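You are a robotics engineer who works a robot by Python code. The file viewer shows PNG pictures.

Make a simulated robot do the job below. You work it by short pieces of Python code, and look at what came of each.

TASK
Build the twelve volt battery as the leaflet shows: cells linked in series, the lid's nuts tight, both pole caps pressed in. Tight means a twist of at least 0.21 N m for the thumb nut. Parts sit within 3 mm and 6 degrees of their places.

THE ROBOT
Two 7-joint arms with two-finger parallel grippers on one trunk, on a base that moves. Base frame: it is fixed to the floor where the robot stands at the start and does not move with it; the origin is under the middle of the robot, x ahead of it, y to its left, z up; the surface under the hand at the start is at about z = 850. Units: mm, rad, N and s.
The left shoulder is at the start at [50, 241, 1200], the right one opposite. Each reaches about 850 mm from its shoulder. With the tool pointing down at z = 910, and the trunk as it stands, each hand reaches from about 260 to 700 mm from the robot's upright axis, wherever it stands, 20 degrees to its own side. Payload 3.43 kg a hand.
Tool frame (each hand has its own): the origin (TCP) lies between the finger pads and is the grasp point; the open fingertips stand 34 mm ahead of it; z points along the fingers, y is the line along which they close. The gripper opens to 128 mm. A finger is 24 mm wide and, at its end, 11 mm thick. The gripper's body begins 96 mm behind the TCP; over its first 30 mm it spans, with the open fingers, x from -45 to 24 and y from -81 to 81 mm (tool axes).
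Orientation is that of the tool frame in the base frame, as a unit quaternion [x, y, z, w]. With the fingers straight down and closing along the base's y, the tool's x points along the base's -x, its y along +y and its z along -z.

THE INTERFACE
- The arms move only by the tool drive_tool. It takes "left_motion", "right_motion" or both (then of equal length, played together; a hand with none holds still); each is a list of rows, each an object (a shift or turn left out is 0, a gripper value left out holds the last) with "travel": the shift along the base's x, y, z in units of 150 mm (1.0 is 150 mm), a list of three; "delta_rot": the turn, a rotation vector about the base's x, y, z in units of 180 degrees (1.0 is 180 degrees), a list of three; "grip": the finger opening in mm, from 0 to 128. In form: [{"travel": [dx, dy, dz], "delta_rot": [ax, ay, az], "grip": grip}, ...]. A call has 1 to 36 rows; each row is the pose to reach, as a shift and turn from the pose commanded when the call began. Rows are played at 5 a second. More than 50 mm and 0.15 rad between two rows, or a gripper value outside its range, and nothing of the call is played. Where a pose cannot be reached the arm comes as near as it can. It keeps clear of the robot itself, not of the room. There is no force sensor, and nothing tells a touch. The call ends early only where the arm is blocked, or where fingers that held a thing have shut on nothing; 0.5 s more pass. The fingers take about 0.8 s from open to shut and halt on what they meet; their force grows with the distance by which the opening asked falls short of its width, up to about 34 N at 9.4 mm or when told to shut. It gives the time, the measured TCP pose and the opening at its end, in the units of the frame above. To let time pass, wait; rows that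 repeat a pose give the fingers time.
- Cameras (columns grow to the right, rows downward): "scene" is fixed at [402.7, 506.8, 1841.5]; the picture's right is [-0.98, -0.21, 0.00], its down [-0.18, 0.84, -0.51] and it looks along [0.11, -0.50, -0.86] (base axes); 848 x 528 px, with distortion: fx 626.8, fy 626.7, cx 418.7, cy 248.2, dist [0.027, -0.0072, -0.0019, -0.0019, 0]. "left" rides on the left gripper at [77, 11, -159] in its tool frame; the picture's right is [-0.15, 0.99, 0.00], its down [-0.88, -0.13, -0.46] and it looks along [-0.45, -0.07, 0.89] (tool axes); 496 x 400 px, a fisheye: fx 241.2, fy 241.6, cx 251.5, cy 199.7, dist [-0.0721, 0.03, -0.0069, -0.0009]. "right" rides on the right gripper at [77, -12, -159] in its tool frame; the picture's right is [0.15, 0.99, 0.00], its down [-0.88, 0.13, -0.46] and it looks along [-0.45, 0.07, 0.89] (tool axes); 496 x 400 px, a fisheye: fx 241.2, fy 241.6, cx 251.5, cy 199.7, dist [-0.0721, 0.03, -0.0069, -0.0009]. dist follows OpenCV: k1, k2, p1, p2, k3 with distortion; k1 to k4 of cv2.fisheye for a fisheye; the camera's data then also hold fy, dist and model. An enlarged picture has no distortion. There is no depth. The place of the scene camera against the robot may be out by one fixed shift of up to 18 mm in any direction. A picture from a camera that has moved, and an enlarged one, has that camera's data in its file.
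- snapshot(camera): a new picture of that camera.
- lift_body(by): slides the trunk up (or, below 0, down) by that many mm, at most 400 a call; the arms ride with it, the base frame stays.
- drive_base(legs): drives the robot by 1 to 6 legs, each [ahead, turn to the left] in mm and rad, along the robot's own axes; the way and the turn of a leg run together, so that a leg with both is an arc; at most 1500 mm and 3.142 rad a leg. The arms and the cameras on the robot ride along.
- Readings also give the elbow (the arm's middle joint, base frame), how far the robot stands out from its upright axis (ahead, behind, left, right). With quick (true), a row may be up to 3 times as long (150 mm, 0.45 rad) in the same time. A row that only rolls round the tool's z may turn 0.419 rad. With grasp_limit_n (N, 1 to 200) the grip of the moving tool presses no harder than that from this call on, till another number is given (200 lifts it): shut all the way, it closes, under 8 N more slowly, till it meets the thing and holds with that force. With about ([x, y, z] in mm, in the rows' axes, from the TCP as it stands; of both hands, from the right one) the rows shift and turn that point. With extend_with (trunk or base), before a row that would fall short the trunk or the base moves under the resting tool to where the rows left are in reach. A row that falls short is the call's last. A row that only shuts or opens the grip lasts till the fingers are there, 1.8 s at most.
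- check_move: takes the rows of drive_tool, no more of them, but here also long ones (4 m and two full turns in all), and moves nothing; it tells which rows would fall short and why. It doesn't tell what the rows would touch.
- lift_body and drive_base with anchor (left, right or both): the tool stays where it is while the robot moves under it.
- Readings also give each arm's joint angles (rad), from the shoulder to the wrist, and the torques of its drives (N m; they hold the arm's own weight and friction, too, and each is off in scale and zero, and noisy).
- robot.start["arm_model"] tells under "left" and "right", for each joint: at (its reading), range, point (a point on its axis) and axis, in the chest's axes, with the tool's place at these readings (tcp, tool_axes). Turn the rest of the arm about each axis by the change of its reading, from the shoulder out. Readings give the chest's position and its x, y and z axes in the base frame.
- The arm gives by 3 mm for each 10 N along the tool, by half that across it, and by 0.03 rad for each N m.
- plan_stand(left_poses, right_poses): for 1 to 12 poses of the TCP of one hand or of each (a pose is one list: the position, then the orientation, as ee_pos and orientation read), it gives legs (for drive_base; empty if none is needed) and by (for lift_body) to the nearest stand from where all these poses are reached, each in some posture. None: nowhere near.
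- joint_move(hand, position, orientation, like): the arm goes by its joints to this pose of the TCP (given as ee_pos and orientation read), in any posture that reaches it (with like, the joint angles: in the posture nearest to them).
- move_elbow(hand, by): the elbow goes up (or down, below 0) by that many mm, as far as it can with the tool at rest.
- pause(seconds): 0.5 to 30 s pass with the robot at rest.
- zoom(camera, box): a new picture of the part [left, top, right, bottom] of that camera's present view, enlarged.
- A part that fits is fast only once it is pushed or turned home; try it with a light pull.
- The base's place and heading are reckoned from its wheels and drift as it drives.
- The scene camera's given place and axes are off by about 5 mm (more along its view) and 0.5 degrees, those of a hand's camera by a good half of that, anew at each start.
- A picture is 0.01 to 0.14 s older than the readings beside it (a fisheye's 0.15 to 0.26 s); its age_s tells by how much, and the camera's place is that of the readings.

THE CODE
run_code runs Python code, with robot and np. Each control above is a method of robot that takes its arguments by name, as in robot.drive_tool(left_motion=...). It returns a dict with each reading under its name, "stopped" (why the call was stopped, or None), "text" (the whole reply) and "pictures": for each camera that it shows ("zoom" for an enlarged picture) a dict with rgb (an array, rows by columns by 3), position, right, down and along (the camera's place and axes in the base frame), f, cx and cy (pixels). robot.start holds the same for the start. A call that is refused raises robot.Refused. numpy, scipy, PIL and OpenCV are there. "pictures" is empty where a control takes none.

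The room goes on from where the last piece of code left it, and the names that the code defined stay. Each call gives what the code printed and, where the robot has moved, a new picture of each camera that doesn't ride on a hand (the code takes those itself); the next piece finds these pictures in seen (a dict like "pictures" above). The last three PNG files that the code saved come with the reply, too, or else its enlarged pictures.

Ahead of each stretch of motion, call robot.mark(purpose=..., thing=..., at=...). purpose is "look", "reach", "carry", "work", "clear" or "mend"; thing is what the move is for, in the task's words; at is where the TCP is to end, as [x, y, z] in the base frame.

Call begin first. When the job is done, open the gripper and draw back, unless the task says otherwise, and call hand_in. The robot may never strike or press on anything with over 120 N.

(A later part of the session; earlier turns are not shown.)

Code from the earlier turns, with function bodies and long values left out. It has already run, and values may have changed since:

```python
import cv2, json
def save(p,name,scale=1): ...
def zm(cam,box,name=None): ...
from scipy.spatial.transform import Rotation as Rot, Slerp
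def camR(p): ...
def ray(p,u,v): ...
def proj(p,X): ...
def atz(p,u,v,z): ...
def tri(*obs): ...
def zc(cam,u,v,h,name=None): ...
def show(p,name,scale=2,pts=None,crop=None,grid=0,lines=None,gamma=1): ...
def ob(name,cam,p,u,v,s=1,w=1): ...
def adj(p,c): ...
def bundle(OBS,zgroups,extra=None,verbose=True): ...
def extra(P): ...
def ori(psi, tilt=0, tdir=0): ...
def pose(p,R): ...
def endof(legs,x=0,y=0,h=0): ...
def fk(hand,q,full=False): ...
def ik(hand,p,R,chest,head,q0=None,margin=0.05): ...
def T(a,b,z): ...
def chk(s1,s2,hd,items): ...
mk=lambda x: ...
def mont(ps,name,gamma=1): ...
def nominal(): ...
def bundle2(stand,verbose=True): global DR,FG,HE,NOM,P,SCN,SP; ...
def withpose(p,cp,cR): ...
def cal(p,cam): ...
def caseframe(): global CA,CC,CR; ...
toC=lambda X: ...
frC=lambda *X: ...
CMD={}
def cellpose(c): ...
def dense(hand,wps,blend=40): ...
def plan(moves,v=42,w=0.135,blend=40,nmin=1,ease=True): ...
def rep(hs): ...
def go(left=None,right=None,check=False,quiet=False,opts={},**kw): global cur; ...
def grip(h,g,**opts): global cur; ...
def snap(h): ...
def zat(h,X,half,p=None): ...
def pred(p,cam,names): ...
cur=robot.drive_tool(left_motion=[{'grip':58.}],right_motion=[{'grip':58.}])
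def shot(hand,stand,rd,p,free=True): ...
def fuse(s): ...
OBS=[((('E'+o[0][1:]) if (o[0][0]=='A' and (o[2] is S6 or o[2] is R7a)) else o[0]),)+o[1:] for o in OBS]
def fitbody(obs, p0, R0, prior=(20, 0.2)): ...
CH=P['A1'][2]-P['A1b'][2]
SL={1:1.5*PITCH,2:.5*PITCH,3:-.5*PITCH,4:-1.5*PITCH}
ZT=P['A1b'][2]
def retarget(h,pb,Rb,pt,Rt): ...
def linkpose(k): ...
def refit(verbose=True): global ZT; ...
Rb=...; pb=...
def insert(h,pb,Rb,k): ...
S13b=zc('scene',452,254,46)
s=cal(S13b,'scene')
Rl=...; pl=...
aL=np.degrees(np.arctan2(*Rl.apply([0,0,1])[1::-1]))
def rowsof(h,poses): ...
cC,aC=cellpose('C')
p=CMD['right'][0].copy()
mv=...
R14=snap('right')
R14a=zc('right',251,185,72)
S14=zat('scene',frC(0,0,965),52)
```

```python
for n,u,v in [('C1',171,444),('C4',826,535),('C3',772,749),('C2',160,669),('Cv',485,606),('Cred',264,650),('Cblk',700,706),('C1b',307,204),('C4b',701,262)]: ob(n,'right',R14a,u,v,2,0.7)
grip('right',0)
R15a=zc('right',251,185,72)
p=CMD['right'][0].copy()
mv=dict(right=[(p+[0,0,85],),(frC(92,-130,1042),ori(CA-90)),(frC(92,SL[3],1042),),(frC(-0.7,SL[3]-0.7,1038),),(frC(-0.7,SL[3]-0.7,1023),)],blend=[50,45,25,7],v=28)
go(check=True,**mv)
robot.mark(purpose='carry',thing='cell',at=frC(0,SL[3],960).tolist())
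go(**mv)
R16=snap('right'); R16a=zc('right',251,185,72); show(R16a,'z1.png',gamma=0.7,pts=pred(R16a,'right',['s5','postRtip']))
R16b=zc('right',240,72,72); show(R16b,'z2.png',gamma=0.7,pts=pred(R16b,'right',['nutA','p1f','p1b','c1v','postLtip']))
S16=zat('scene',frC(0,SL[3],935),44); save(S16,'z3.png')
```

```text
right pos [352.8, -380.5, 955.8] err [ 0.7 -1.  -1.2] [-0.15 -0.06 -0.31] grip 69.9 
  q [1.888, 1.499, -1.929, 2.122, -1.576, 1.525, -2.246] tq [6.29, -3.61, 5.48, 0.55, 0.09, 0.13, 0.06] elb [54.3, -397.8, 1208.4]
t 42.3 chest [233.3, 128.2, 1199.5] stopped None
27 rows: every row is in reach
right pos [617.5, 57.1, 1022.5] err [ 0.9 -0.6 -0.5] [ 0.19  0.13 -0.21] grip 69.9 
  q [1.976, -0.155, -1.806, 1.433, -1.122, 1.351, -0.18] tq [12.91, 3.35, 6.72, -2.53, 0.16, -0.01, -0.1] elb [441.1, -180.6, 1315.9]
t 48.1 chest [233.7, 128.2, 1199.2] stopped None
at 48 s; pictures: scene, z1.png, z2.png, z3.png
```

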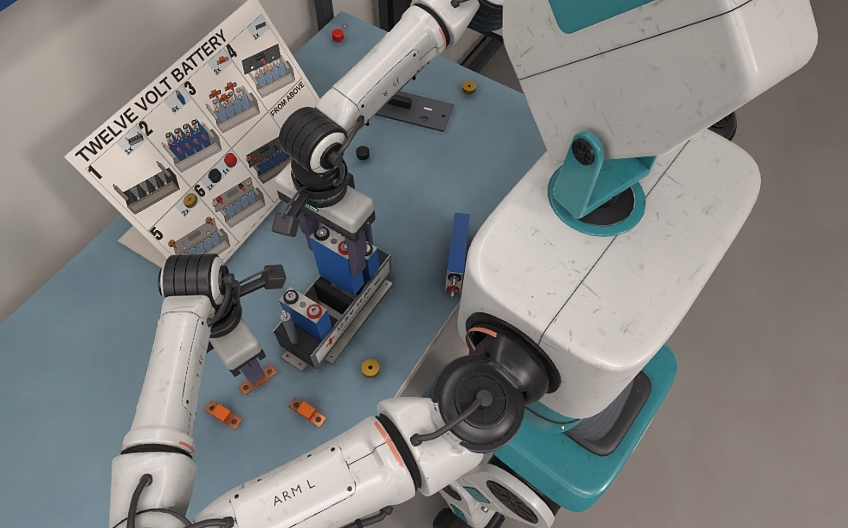

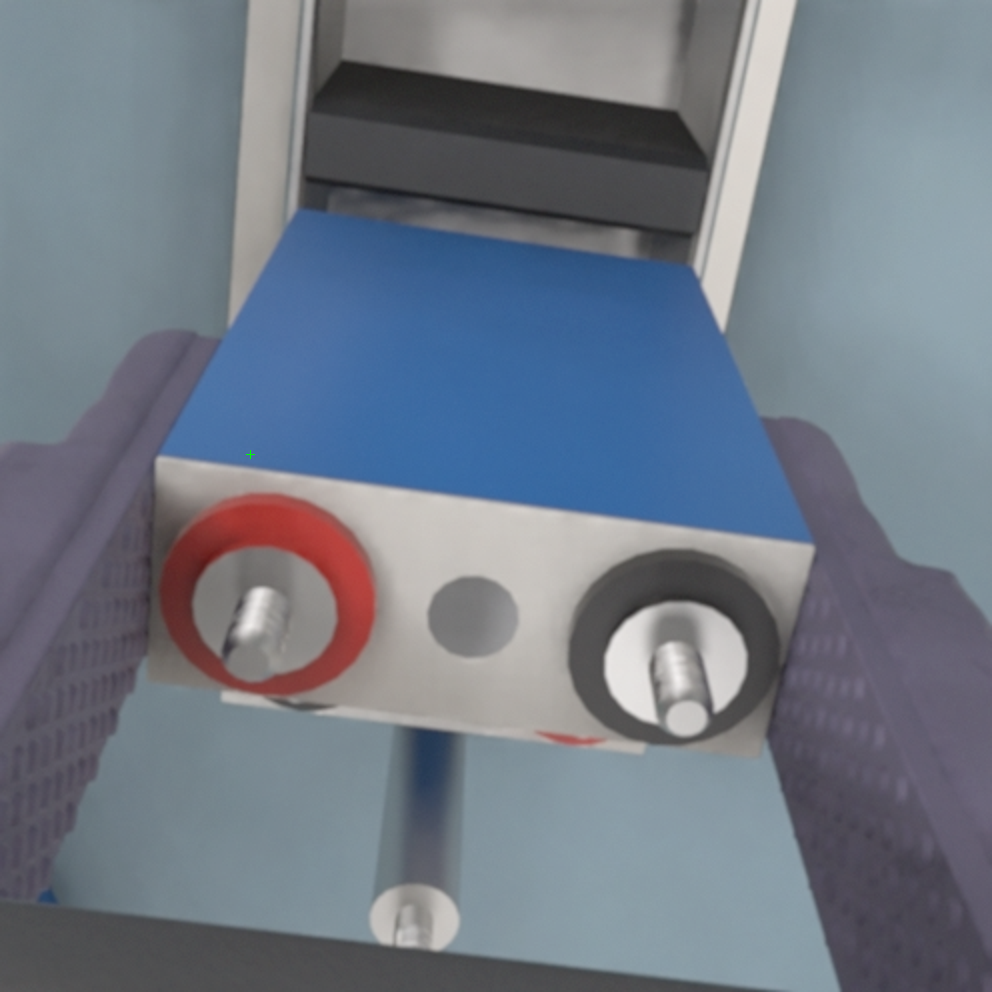

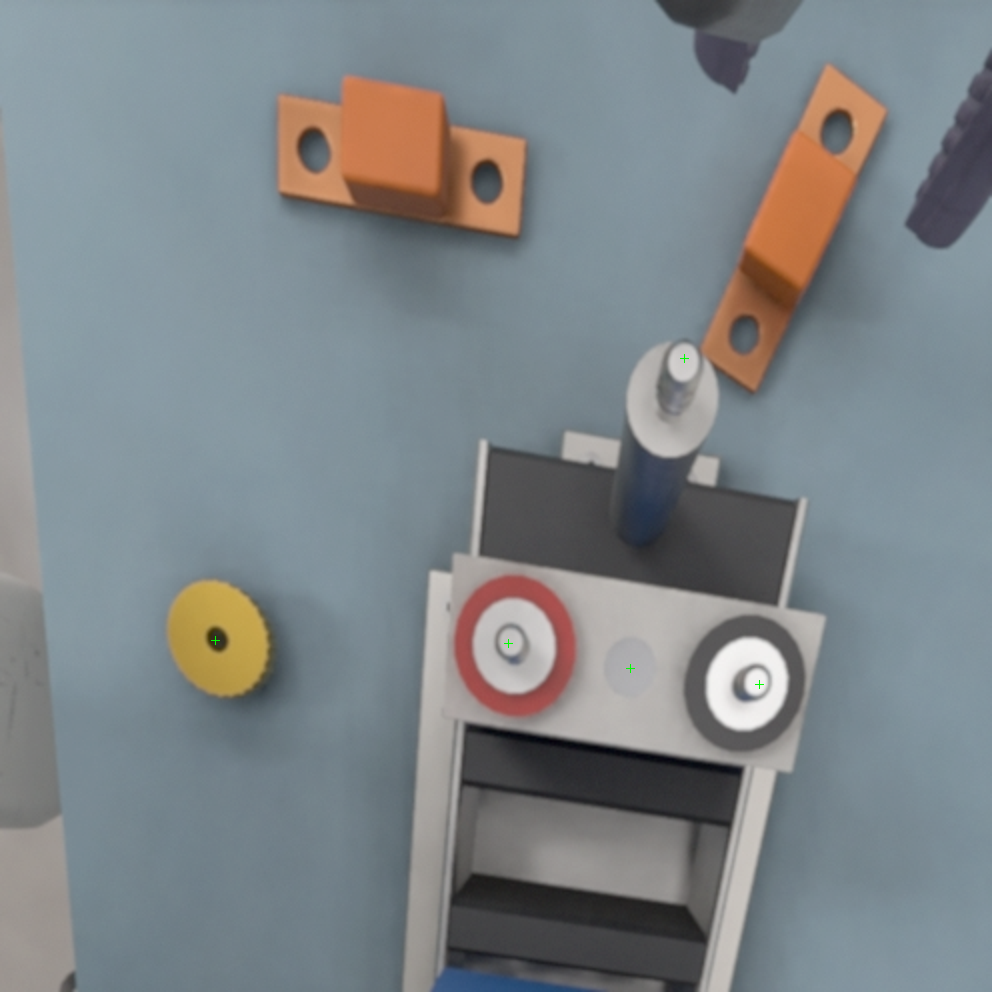

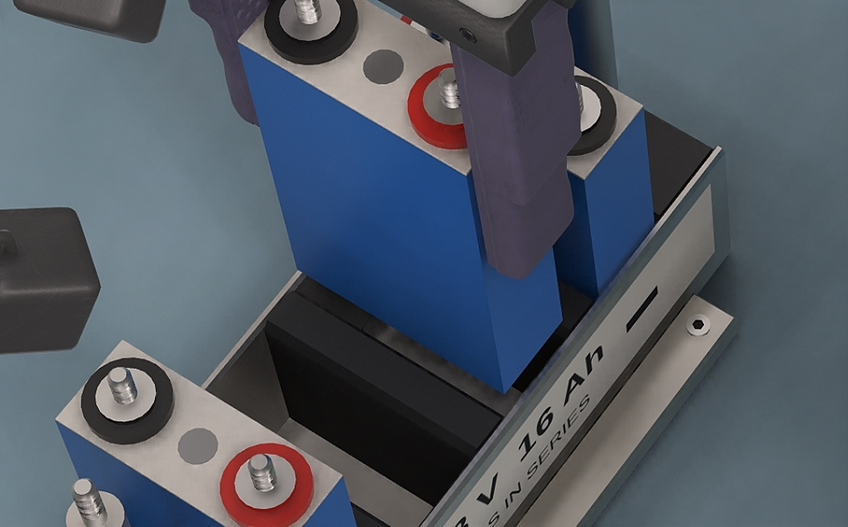

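```python
ob('postRsh','right',R16a,414,918,2,0.5)
for n,u,v in [('nutA',217,639),('FLtop',479,439),('BLtop',807,499),('l2a',744,334),('l2b',837,131),('l1a',314,149),('l1b',487,181),('c1b',453,553),('c1c',826,615),('c1d',792,772),('c1v',630,667),('p1f',510.5,642),('p1b',756,682),('postLtip',683,361),('postLsh',672,398)]: ob(n,'right',R16b,u,v,2,0.7)
refit()
a=cal(R16a,'right'); s=cal(S16,'scene')
pb,Rb=fitbody([(a,156,456,2,[-35,13.5,CH]),(a,814,545,2,[35,13.5,CH]),(a,147,681,2,[-35,-13.5,CH]),(a,760,757,2,[35,-13.5,CH]),(a,298,209,2,[-35,13.5,0]),(a,692,267,2,[35,13.5,0]),(a,472.5,617,2,[0,0,CH]),
   (s,504,394,1,[-35,13.5,0]),(s,562,319,1,[-35,-13.5,0]),(s,297,269,1,[35,13.5,0]),(s,383.5,66.5,1,[0,0,CH]),(s,238,40,1,[35,13.5,CH]),(s,467,176,1,[-35,13.5,CH])],frC(0,SL[3],915),CR)
print(toC(pb),(CR.inv()*Rb).as_rotvec(degrees=True),'top',toC(pb+Rb.apply([0,0,CH])),'cmd',toC(CMD['right'][0]))
c3,a3=linkpose(3); print(c3,a3)
robot.mark(purpose='reach',thing='link',at=[float(c3[0]),float(c3[1]),935])
go(left=[([c3[0],c3[1],935],ori(a3),40)])
robot.mark(purpose='carry',thing='cell',at=frC(0,SL[3],960).tolist())
if insert('right',pb,Rb,3):
    robot.mark(purpose='clear',thing='cell',at=(CMD['right'][0]+[0,0,105]).tolist())
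    grip('right',84)
    S17=zat('scene',frC(0,SL[3],945),44); save(S17,'z2.png')
p=CMD['right'][0]
for th,(a,b,d) in [(10,(560,110,80)),(15,(540,110,92)),(20,(540,110,85))]:
    pg=pl+Rl.apply([-10,0,75]); Rg=ori(aL-180,th,aL+180)
    Rs=Rot.from_euler('z',d,degrees=True); ps=T(a,b,ZT); Rp=Rs*Rl.inv()*Rg; pp=ps+Rs.apply([-10,0,75])
    seq=[(p+[0,0,105],CMD['right'][1]),(pg+[0,0,165],Rg),(pg,Rg),(pg+[15,-10,65],Rg),(pp+[0,0,40],Rp),(pp,Rp),(pp+[0,0,120],ori(d-180)),(pp+[0,0,110],ori(d-90))]
    print(th,a,b,d,robot.check_move(right_motion=rowsof('right',seq))['text'])
    q=np.array(cur['right_joint angles']); prev=(p,CMD['right'][1])
    for pp_,R_ in seq:
        sl=Slerp([0,1],Rot.concatenate([prev[1],R_]))
        for f in np.linspace(0.1,1,10): q,e=ik('right',prev[0]+(pp_-prev[0])*f,sl(f),np.array(cur['chest position']),np.degrees(-0.493),q,0.02)
        print('   ',q.round(2),round(e,1),fk('right',q,True)[2][3].round(),fk('right',q,True)[2][5].round()); prev=(pp_,R_)
```

```text
cost 158.7 [('postRsh', 'right', 14, 2.6), ('FLbot', 'left', 0, 1.9), ('Dred', 'scene', 15, 1.8), ('Dblk', 'left', 2, 1.8), ('FLtop', 'left', 2, 1.7), ('C4', 'right', 3, 1.7)] [0.6 0.8 0.7 0.7 1.3 0.6 1.  0.6]
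he [[ 2.218  1.798 -5.6    0.022 -0.056 -0.097]
 [-1.387  3.472 -0.678  0.316 -0.122 -0.04 ]] 
sd [[0.275 0.243 0.803 0.046 0.048 0.047]
 [0.255 0.212 0.799 0.041 0.041 0.043]] 
scene [  0.987   3.649 -18.088   0.189   0.464  -0.084] fg [0.121 0.971 0.424] dr [-2.755  5.273 -0.03   0.    -0.     0.   ]
[[ 0.227  0.731 -0.413 -0.037 -0.037 -0.036]
 [ 0.325  0.182 -0.714  0.018  0.013  0.035]
 [-0.02  -0.892  1.067 -0.009  0.056  0.022]
 [ 0.021 -0.333  1.95  -0.003 -0.067 -0.015]]
case [625.878  78.068   0.   ] -22.56442923537216 table 850.3524718876537
fit mm [0.25 0.26 0.49 0.45 0.43 0.53 0.62 0.39 0.33 0.45 0.44 0.49 0.86]
[ -0.253 -22.132 917.983] [ 0.266 -0.081  0.003] top [  -0.419  -22.68  1035.884] cmd [  -0.747  -22.4   1023.   ]
[754.323 289.43  851.468] 160.67135956840883
left pos [754.9, 288.8, 934.6] err [ 0.6 -0.6 -0.4] [-0.09  0.13  0.1 ] grip 39.2 
  q [1.782, 1.377, -1.902, 1.99, -1.583, 1.438, 0.766] tq [7.27, -2.14, 6.75, 0.21, 0.08, 0.02, -0.07] elb [600.9, 546.0, 1208.1]
t 51.8 chest [233.6, 129.9, 1200.0] stopped None
right pos [618.9, 57.9, 1006.2] err [ 1.5 -0.6 -0.2] [ 0.31 -0.11 -0.21] grip 69.9 
  q [1.95, -0.164, -1.829, 1.436, -1.143, 1.325, -0.173] tq [12.84, 3.35, 6.59, -2.35, 0.14, -0.1, -0.06] elb [444.7, -181.6, 1306.1]
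t 53.1 chest [233.5, 129.9, 1200.0] stopped None
shift (0.005503288742005452, -0.02521149685721724) dz -0.17030295638085136
right pos [618.5, 58.4, 959.5] err [ 1.1 -0.1  1.1] [ 0.31 -0.11 -0.21] grip 69.9 
  q [1.873, -0.185, -1.895, 1.443, -1.206, 1.248, -0.15] tq [11.65, 2.35, 5.34, -1.88, 0.11, -0.14, -0.1] elb [454.6, -178.5, 1282.5]
t 54.4 chest [233.1, 130.0, 1200.1] stopped None
right pos [617.2, 58.8, 958.2] err [-0.2  0.3 -0.2] [ 0.25 -0.02 -0.05] grip 84.0 
  q [1.871, -0.187, -1.899, 1.443, -1.21, 1.246, -0.148] tq [11.76, 2.97, 5.33, -1.08, 0.16, -0.12, -0.01] elb [453.0, -177.0, 1281.8]
t 55.3 chest [233.1, 130.0, 1200.0] stopped None
10 560 110 80 every row is in reach
    [ 2.03 -0.15 -1.74  1.39 -1.08  1.44 -0.2 ] 0.0 [ 324. -175.  131.] [372. 120.  99.]
    [ 2.17  0.22 -1.67  2.2  -1.1   1.45 -0.23] 0.0 [ 305. -291.  171.] [236.  -9.  93.]
    [ 1.89  0.05 -2.06  2.22 -1.59  1.19 -0.  ] 0.0 [ 348. -237.   88.] [236.  -9. -72.]
    [ 2.01  0.15 -1.92  2.22 -1.39  1.28 -0.16] 0.0 [ 333. -269.  124.] [253. -10.  -7.]
    [ 1.07  0.82 -1.46  1.53 -0.41  1.12 -1.79] 0.0 [ 248. -455. -107.] [ 474. -275. -194.]
    [ 1.    0.77 -1.47  1.44 -0.41  1.14 -1.87] 0.0 [ 250. -444. -125.] [ 474. -275. -234.]
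    [ 2.04  0.38 -1.84  1.82 -1.17  1.39 -0.55] 0.0 [ 316. -339.  127.] [401. -55.  81.]
    [ 1.89  0.41 -1.71  1.83 -1.29  1.49 -2.07] 0.0 [ 328. -346.   90.] [401. -55.  71.]
15 540 110 92 every row is in reach
    [ 2.03 -0.15 -1.74  1.39 -1.08  1.44 -0.2 ] 0.0 [ 324. -175.  131.] [372. 120.  99.]
    [ 2.2   0.15 -1.68  2.18 -1.1   1.49 -0.2 ] 0.0 [ 302. -268.  179.] [225.   9.  89.]
    [ 1.92 -0.05 -2.07  2.19 -1.55  1.22  0.04] 0.0 [ 343. -207.   97.] [225.   9. -76.]
    [ 2.04  0.06 -1.93  2.19 -1.38  1.31 -0.12] 0.0 [ 330. -242.  134.] [243.   7. -11.]
    [ 1.18  0.74 -1.54  1.46 -0.47  1.29 -1.77] 0.0 [ 274. -436.  -92.] [ 498. -253. -173.]
    [ 1.11  0.7  -1.55  1.38 -0.49  1.3  -1.85] 0.0 [ 275. -426. -110.] [ 498. -253. -213.]
    [ 2.03  0.41 -1.81  1.89 -1.19  1.4  -0.7 ] 0.0 [ 315. -346.  125.] [383. -56.  81.]
    [ 1.88  0.43 -1.68  1.9  -1.3   1.5  -2.22] 0.0 [ 327. -351.   87.] [383. -56.  71.]
20 540 110 85 every row is in reach
    [ 2.03 -0.15 -1.74  1.39 -1.08  1.44 -0.2 ] 0.0 [ 324. -175.  131.] [372. 120.  99.]
    [ 2.22  0.07 -1.69  2.15 -1.09  1.53 -0.17] 0.0 [ 298. -244.  186.] [215.  25.  83.]
    [ 1.95 -0.15 -2.08  2.15 -1.51  1.25  0.07] 0.0 [ 336. -178.  103.] [215.  25. -82.]
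    [ 2.07 -0.03 -1.94  2.16 -1.35  1.35 -0.08] 0.0 [ 326. -215.  141.] [233.  24. -17.]
    [ 1.22  0.84 -1.57  1.63 -0.53  1.1  -1.67] 0.0 [ 257. -459.  -77.] [ 469. -261. -154.]
    [ 1.15  0.81 -1.58  1.56 -0.54  1.1  -1.76] 0.0 [ 259. -451.  -95.] [ 469. -261. -194.]
    [ 2.06  0.4  -1.85  1.9  -1.16  1.37 -0.59] 0.0 [ 311. -344.  133.] [382. -57.  81.]
    [ 1.91  0.43 -1.71  1.9  -1.28  1.48 -2.1 ] 0.0 [ 325. -351.   93.] [382. -57.  71.]
at 55 s; pictures: scene, z2.png
```

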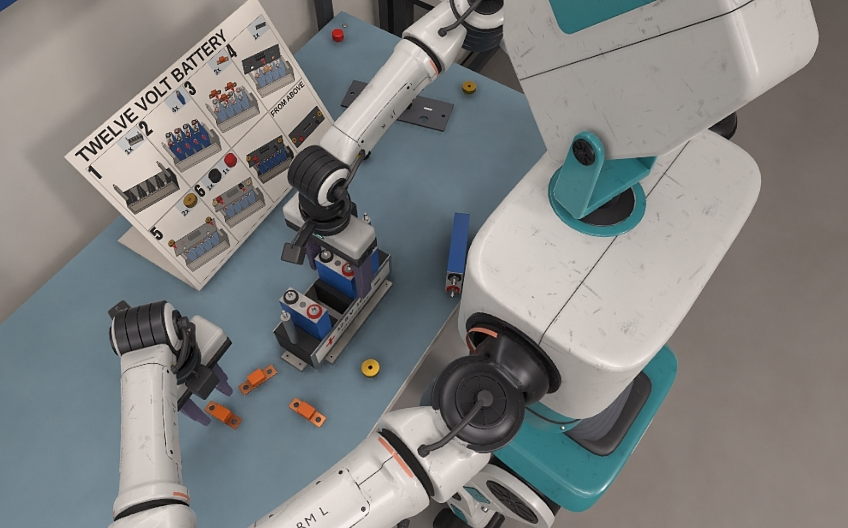

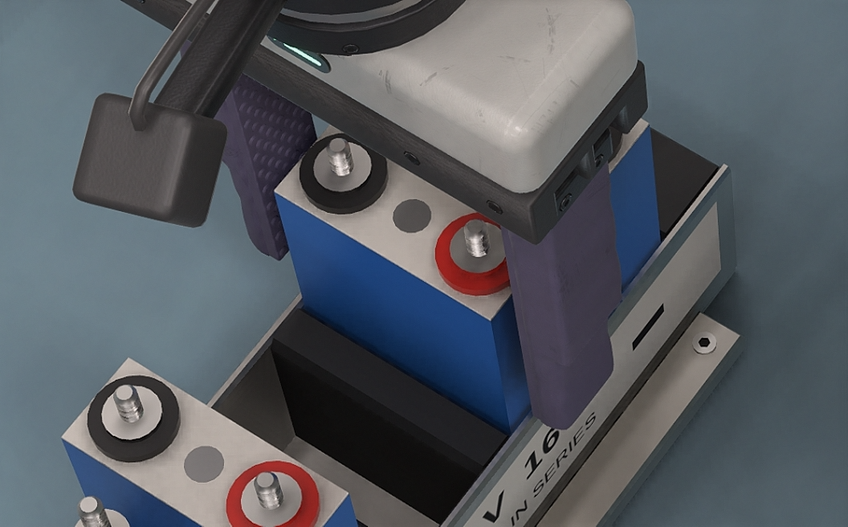

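```python
OBS=[o for o in OBS if not (o[0]=='postRsh' and o[2] is R16a)]
refit(False)
th=8; pg=pl+Rl.apply([-10,0,74]); Rg=ori(aL-180,th,aL+180)
p=CMD['right'][0].copy()
mv=dict(right=[(p+[0,0,70],None,84),(p+[0,0,122],None,84),(pg+[0,0,180],Rg,60),(pg,None,56)],blend=[0,22,35],v=36)
go(check=True,**mv)
robot.mark(purpose='mend',thing='cell',at=pg.tolist())
go(**mv)
R18=snap('right'); R18a=zc('right',251,185,95); 
box=[pl+Rl.apply([x,y,z]) for x in (-35,35) for y in (-13.5,13.5) for z in (0,CH)]
show(R18a,'z1.png',pts=proj(cal(R18a,'right'),box)); show(R18,'z2.png')
```

```text
case [625.836  78.028   0.   ] -22.561818776061614 table 850.448516487631
16 rows: every row is in reach
right pos [440.1, -29.9, 895.5] err [ 1.5  1.1 -0.3] [-0.04  0.11  0.05] grip 57.1 
  q [1.873, 0.082, -2.051, 2.231, -1.602, 1.171, -0.028] tq [10.23, 1.59, 4.41, 0.66, 0.14, 0.07, -0.02] elb [422.5, -255.1, 1282.0]
t 58.9 chest [233.2, 130.0, 1200.3] stopped None
at 59 s; pictures: scene, z1.png, z2.png
```

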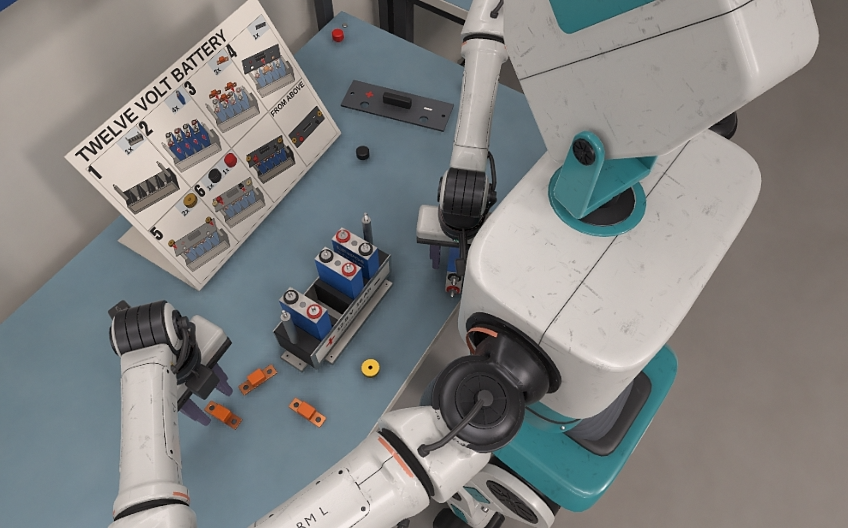

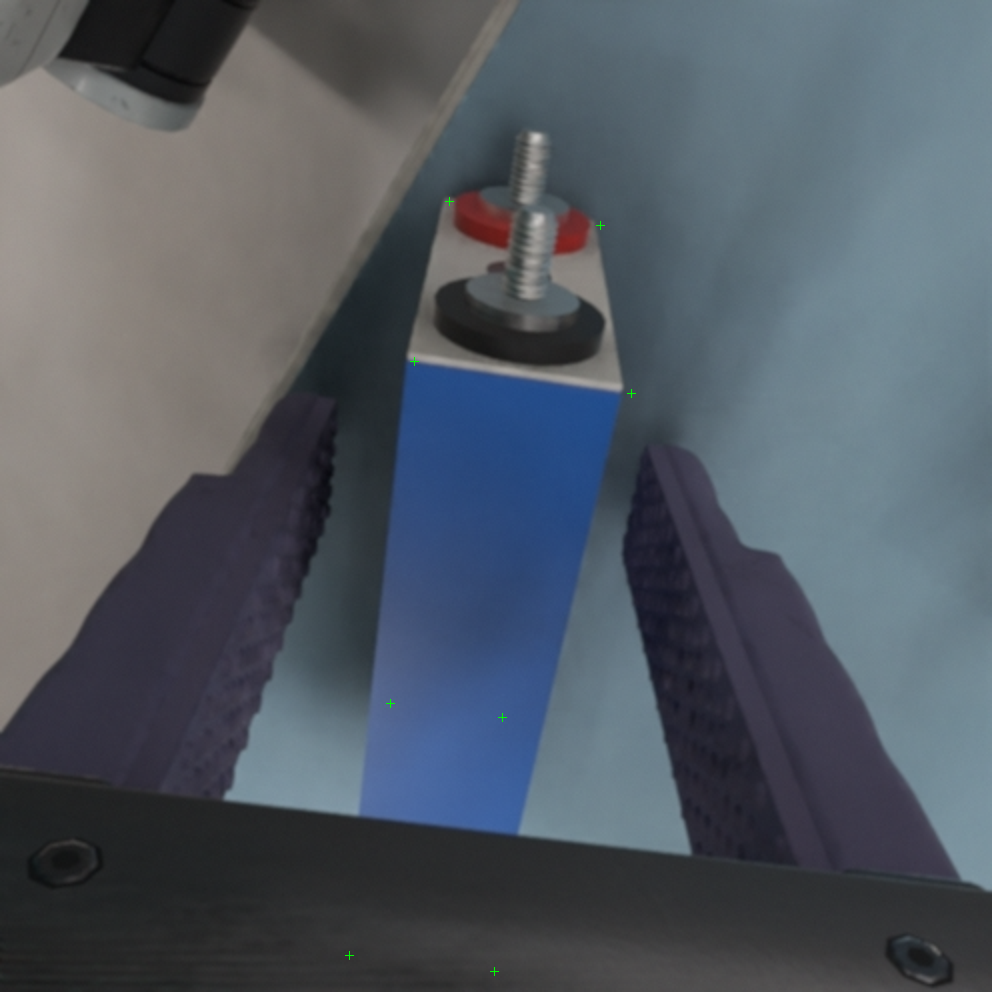

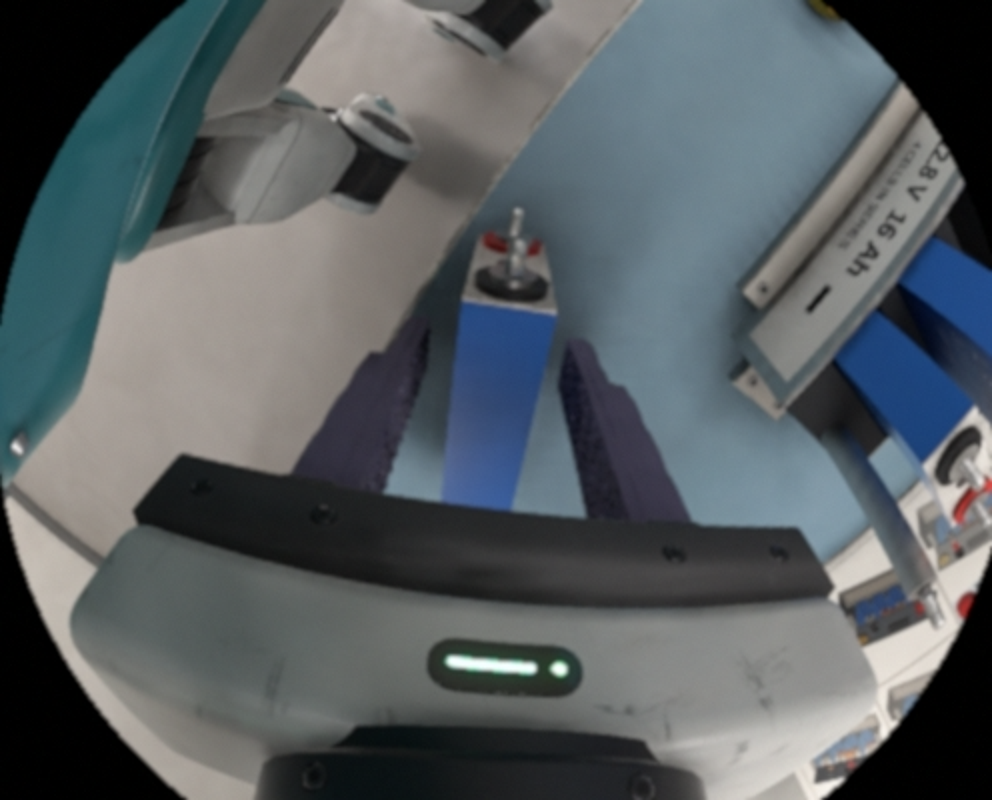

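```python
d=75; Rs=Rot.from_euler('z',d,degrees=True); ps=T(552,90,ZT); Rp=Rs*Rl.inv()*Rg; pp=ps+Rs.apply([-10,0,74])
robot.mark(purpose='mend',thing='cell',at=pp.tolist())
grip('right',0)
R19a=zc('right',251,185,95)
mv=dict(right=[(pg+[0,0,12],),(pg+[30,-25,62],),(pp+[0,0,36],Rp),(pp+[0,0,8],)],blend=[6,20,10],v=20,w=0.11)
go(check=True,**mv)
go(**mv)
R20=snap('right'); R20a=zc('right',251,185,95); mont([R19a,R20a],'z1.png')
S20=zat('scene',ps+[0,0,70],44)
box=[ps+Rs.apply([x,y,z+8]) for x in (-35,35) for y in (-13.5,13.5) for z in (0,CH)]
show(S20,'z2.png',1.5,pts=proj(cal(S20,'scene'),box))
```

```text
right pos [440.1, -29.9, 895.6] err [ 1.5  1.1 -0.2] [-0.04  0.11  0.05] grip 26.9 
  q [1.873, 0.082, -2.051, 2.232, -1.602, 1.171, -0.028] tq [9.61, 1.48, 4.3, 0.2, 0.16, 0.11, -0.1] elb [422.5, -255.1, 1282.0]
t 59.6 chest [233.2, 130.0, 1200.3] stopped None
22 rows: every row is in reach
right pos [546.0, -124.4, 931.8] err [ 1.  -0.9 -0.6] [-0.18  0.   -0.08] grip 26.9 
  q [0.981, 0.885, -1.487, 1.538, -0.333, 1.073, -1.929] tq [12.46, 2.11, 7.33, 3.85, 2.08, 0.72, 0.0] elb [212.2, -392.1, 1082.4]
t 64.3 chest [233.5, 129.7, 1200.5] stopped None
at 64 s; pictures: scene, z1.png, z2.png
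```

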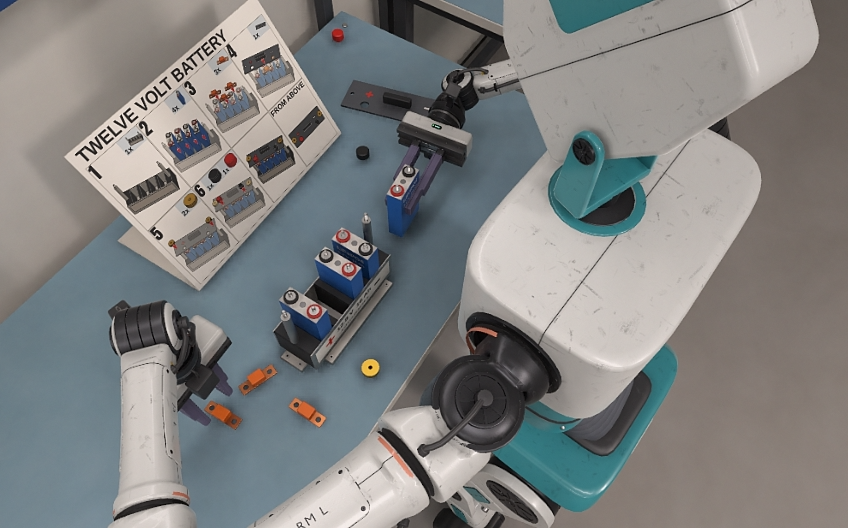

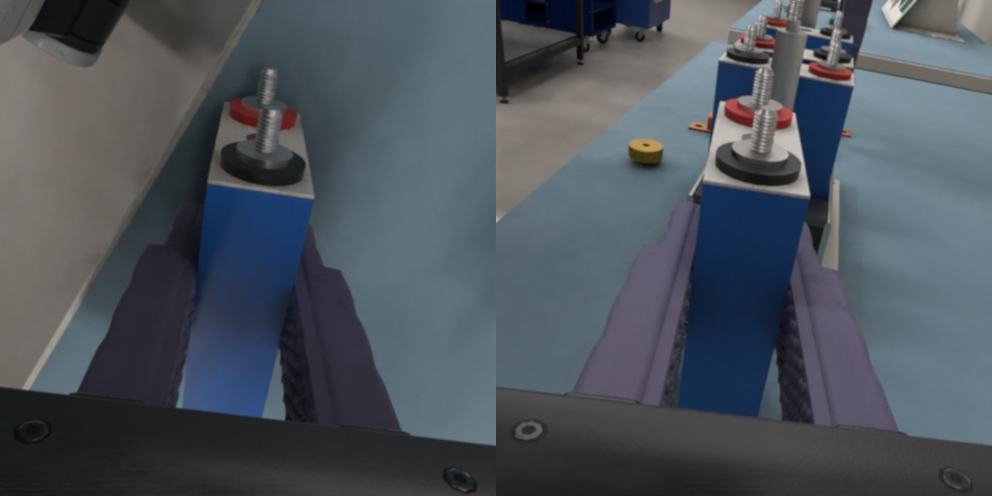

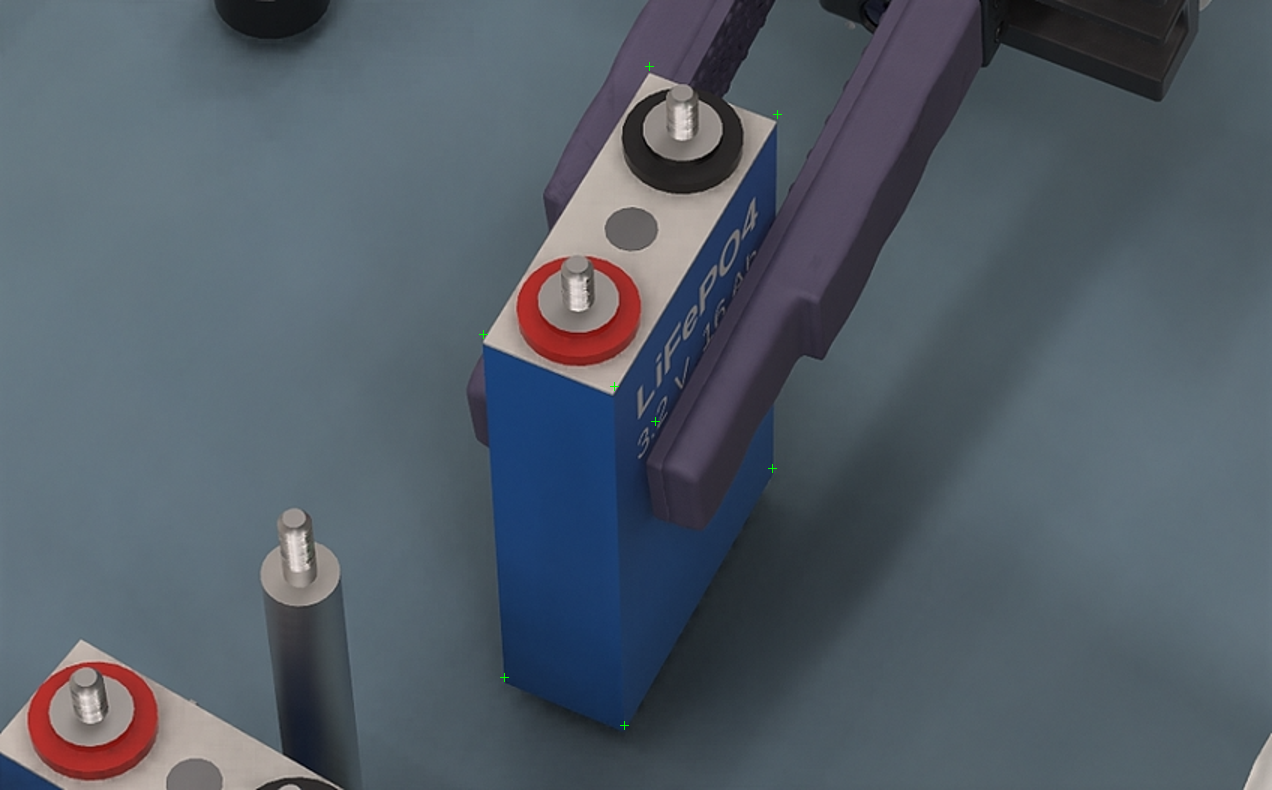

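```python
go(right=[(pp+[0,0,0.7],)],v=4)
grip('right',92)
S21=zat('scene',ps+[0,0,70],44)
box=[ps+Rs.apply([x,y,z]) for x in (-35,35) for y in (-13.5,13.5) for z in (0,CH)]
show(S21,'z2.png',1.5,pts=proj(cal(S21,'scene'),box))
```

```text
right pos [544.3, -124.1, 927.8] err [-0.7 -0.6  2.7] [-0.08 -0.11  0.15] grip 26.9 
  q [0.991, 0.878, -1.515, 1.522, -0.311, 1.077, -1.955] tq [10.33, 2.54, 5.87, 2.84, 1.23, 0.32, -0.09] elb [213.0, -391.1, 1086.5]
t 65.2 chest [233.2, 129.9, 1199.6] stopped None
right pos [546.5, -124.6, 924.8] err [ 1.5 -1.1 -0.3] [-0.08 -0.11  0.15] grip 91.7 
  q [0.988, 0.874, -1.515, 1.517, -0.312, 1.079, -1.958] tq [10.5, 2.22, 5.61, 2.56, 1.15, 0.41, -0.06] elb [213.0, -390.4, 1084.6]
t 66.2 chest [233.2, 129.9, 1199.5] stopped None
at 66 s; pictures: scene, z2.png
```

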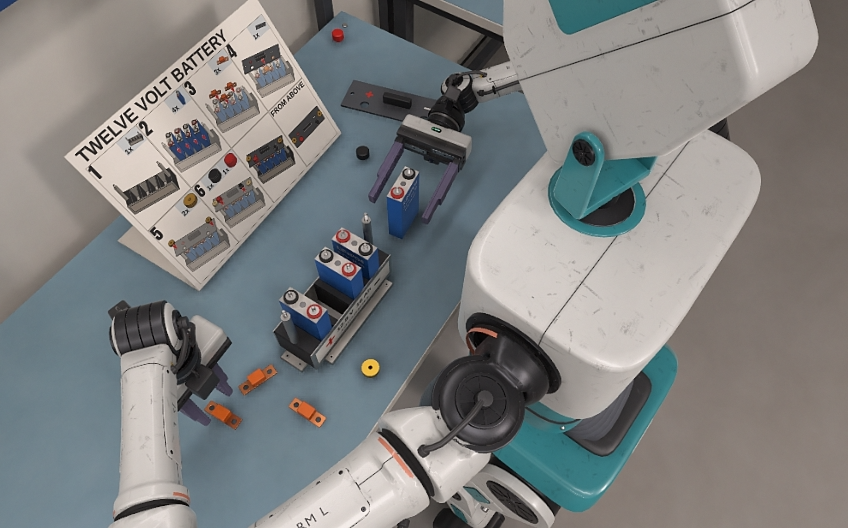

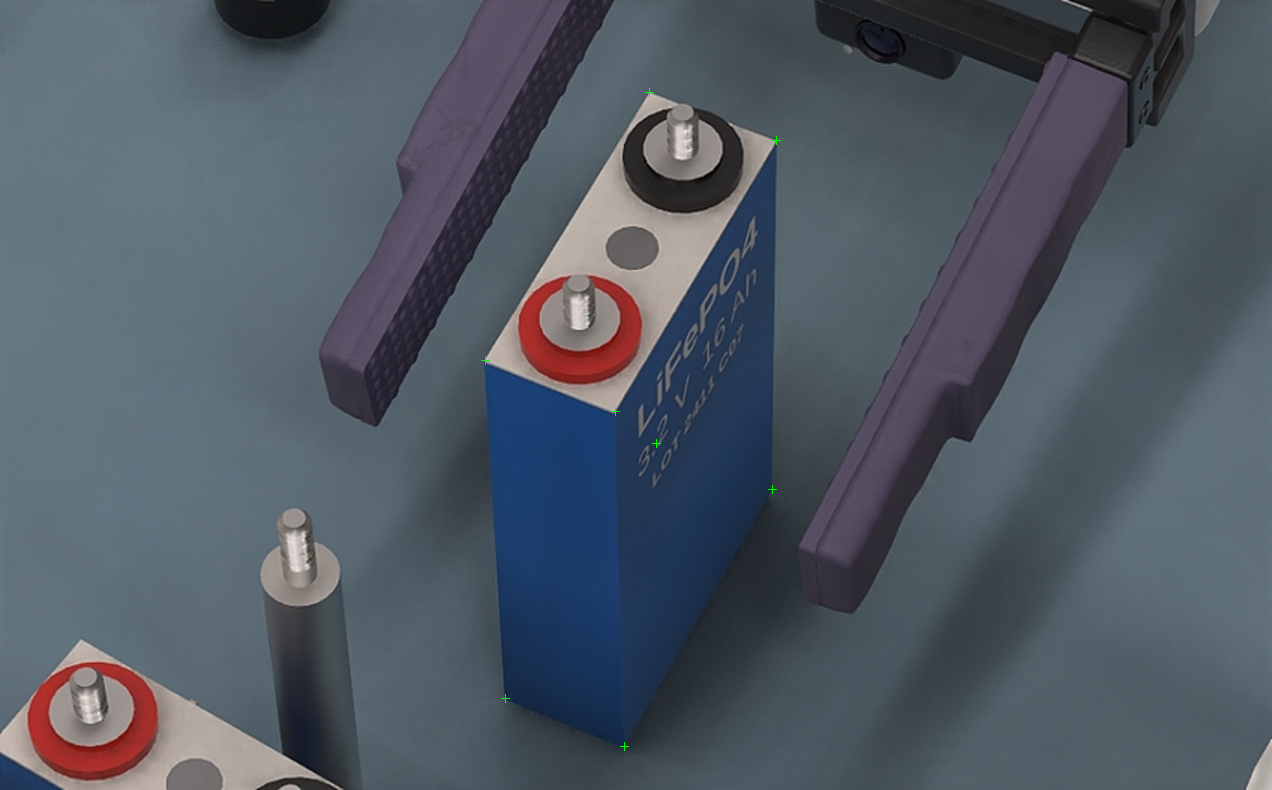

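```python
Rtop=ori(d-90); sl=Slerp([0,1],Rot.concatenate([Rp,Rtop]))
pg2=np.r_[ps[:2],957]
mv=dict(right=[(np.r_[pp[:2],1025],ori(d-180,58,d)),(np.r_[ps[:2],1040],Rtop),(np.r_[ps[:2],1025],),(pg2,)],blend=[20,3,0],v=30)
go(check=True,**mv)
robot.mark(purpose='mend',thing='cell',at=pg2.tolist())
go(**mv)
R22=snap('right'); R22a=zc('right',251,185,72); show(R22a,'z1.png',pts=proj(cal(R22a,'right'),box))
```

```text
22 rows: every row is in reach
right pos [548.9, -113.6, 955.9] err [ 1.3  0.2 -1.1] [-0.03 -0.23 -0.06] grip 91.7 
  q [1.744, 0.44, -1.789, 1.911, -1.471, 1.382, -1.925] tq [11.99, 0.06, 5.88, -0.11, 0.19, -0.05, -0.06] elb [358.0, -342.5, 1246.5]
t 71.0 chest [233.0, 129.1, 1201.1] stopped None
at 71 s; pictures: scene, z1.png
```

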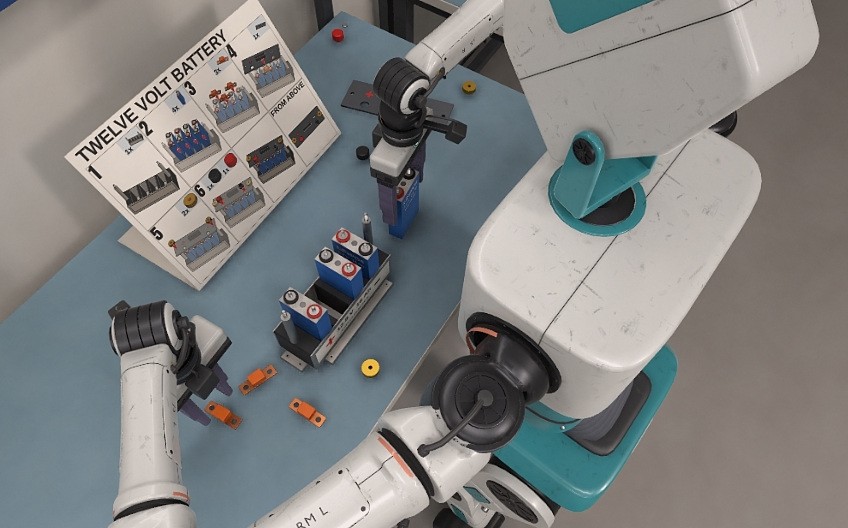

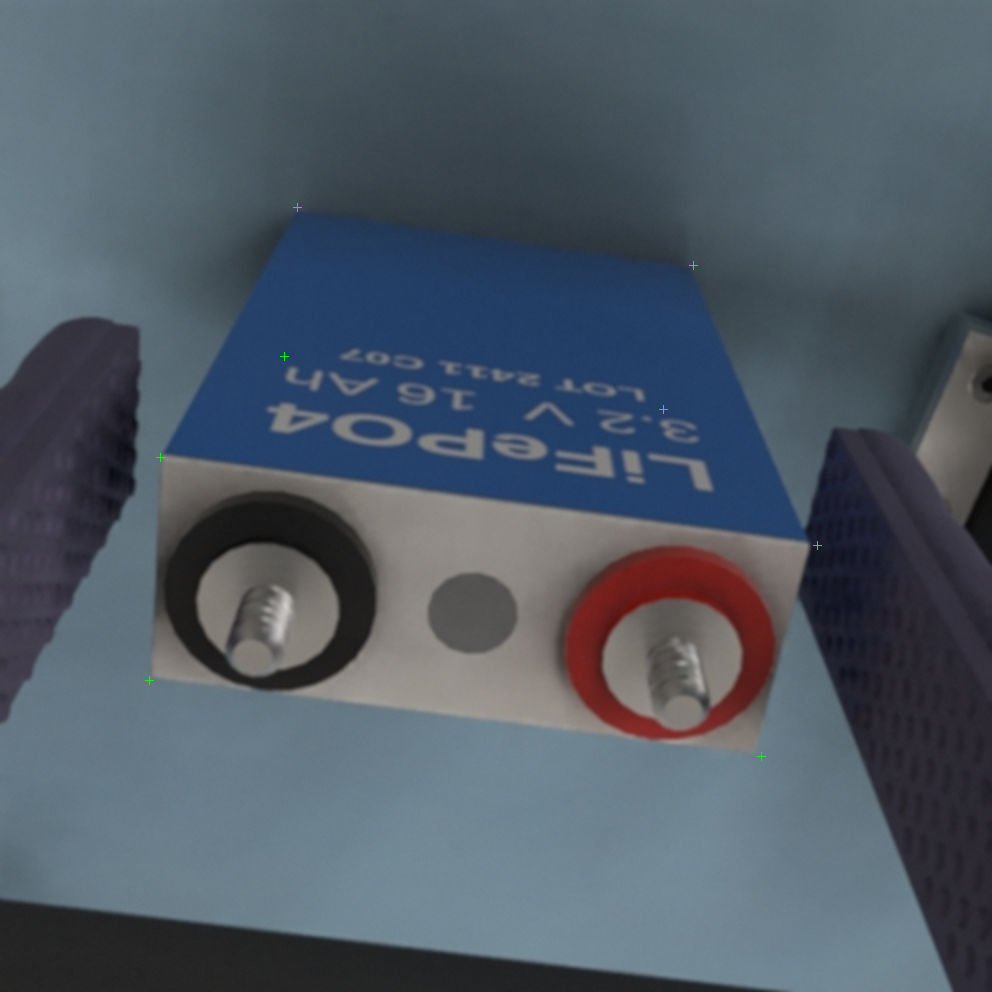

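```python
robot.mark(purpose='carry',thing='cell',at=frC(0,SL[2],960).tolist())
grip('right',0)
p=CMD['right'][0].copy()
mv=dict(right=[(p+[0,0,15],),(p+[-10,0,85],ori(d-90-25)),(frC(-98,-100,1042),ori(CA-90)),(frC(-98,SL[2],1042),),(frC(-0.5,SL[2]-0.3,1038),),(frC(-0.5,SL[2]-0.3,1023),)],blend=[5,30,40,25,7],v=26)
go(check=True,**mv)
go(**mv)
R23=snap('right'); R23a=zc('right',251,185,72); show(R23a,'z1.png',gamma=0.7,pts=pred(R23a,'right',['c1a','c1d']))
R23b=zc('right',240,95,80); show(R23b,'z2.png',gamma=0.7,pts=pred(R23b,'right',['nutA','p1f','p1b','c1v','postLtip']))
S23=zat('scene',frC(0,SL[2],955),44); save(S23,'z3.png')
```

```text
right pos [548.7, -113.8, 956.0] err [ 1.1 -0.  -1. ] [ 0.08 -0.24 -0.06] grip 69.9 
  q [1.744, 0.44, -1.789, 1.913, -1.471, 1.382, -1.925] tq [12.13, -0.48, 5.57, -0.01, 0.19, 0.16, 0.03] elb [356.8, -343.3, 1244.0]
t 72.1 chest [233.0, 129.1, 1201.1] stopped None
24 rows: every row is in reach
right pos [634.4, 97.3, 1021.2] err [ 0.9 -0.5 -1.8] [ 0.03 -0.25  0.23] grip 69.9 
  q [1.923, -0.29, -1.752, 1.264, -1.161, 1.412, -0.185] tq [12.82, 3.73, 6.5, -2.25, 0.21, -0.04, -0.02] elb [454.4, -141.4, 1295.1]
t 77.3 chest [234.0, 129.6, 1198.8] stopped None
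at 77 s; pictures: scene, z1.png, z2.png, z3.png
```

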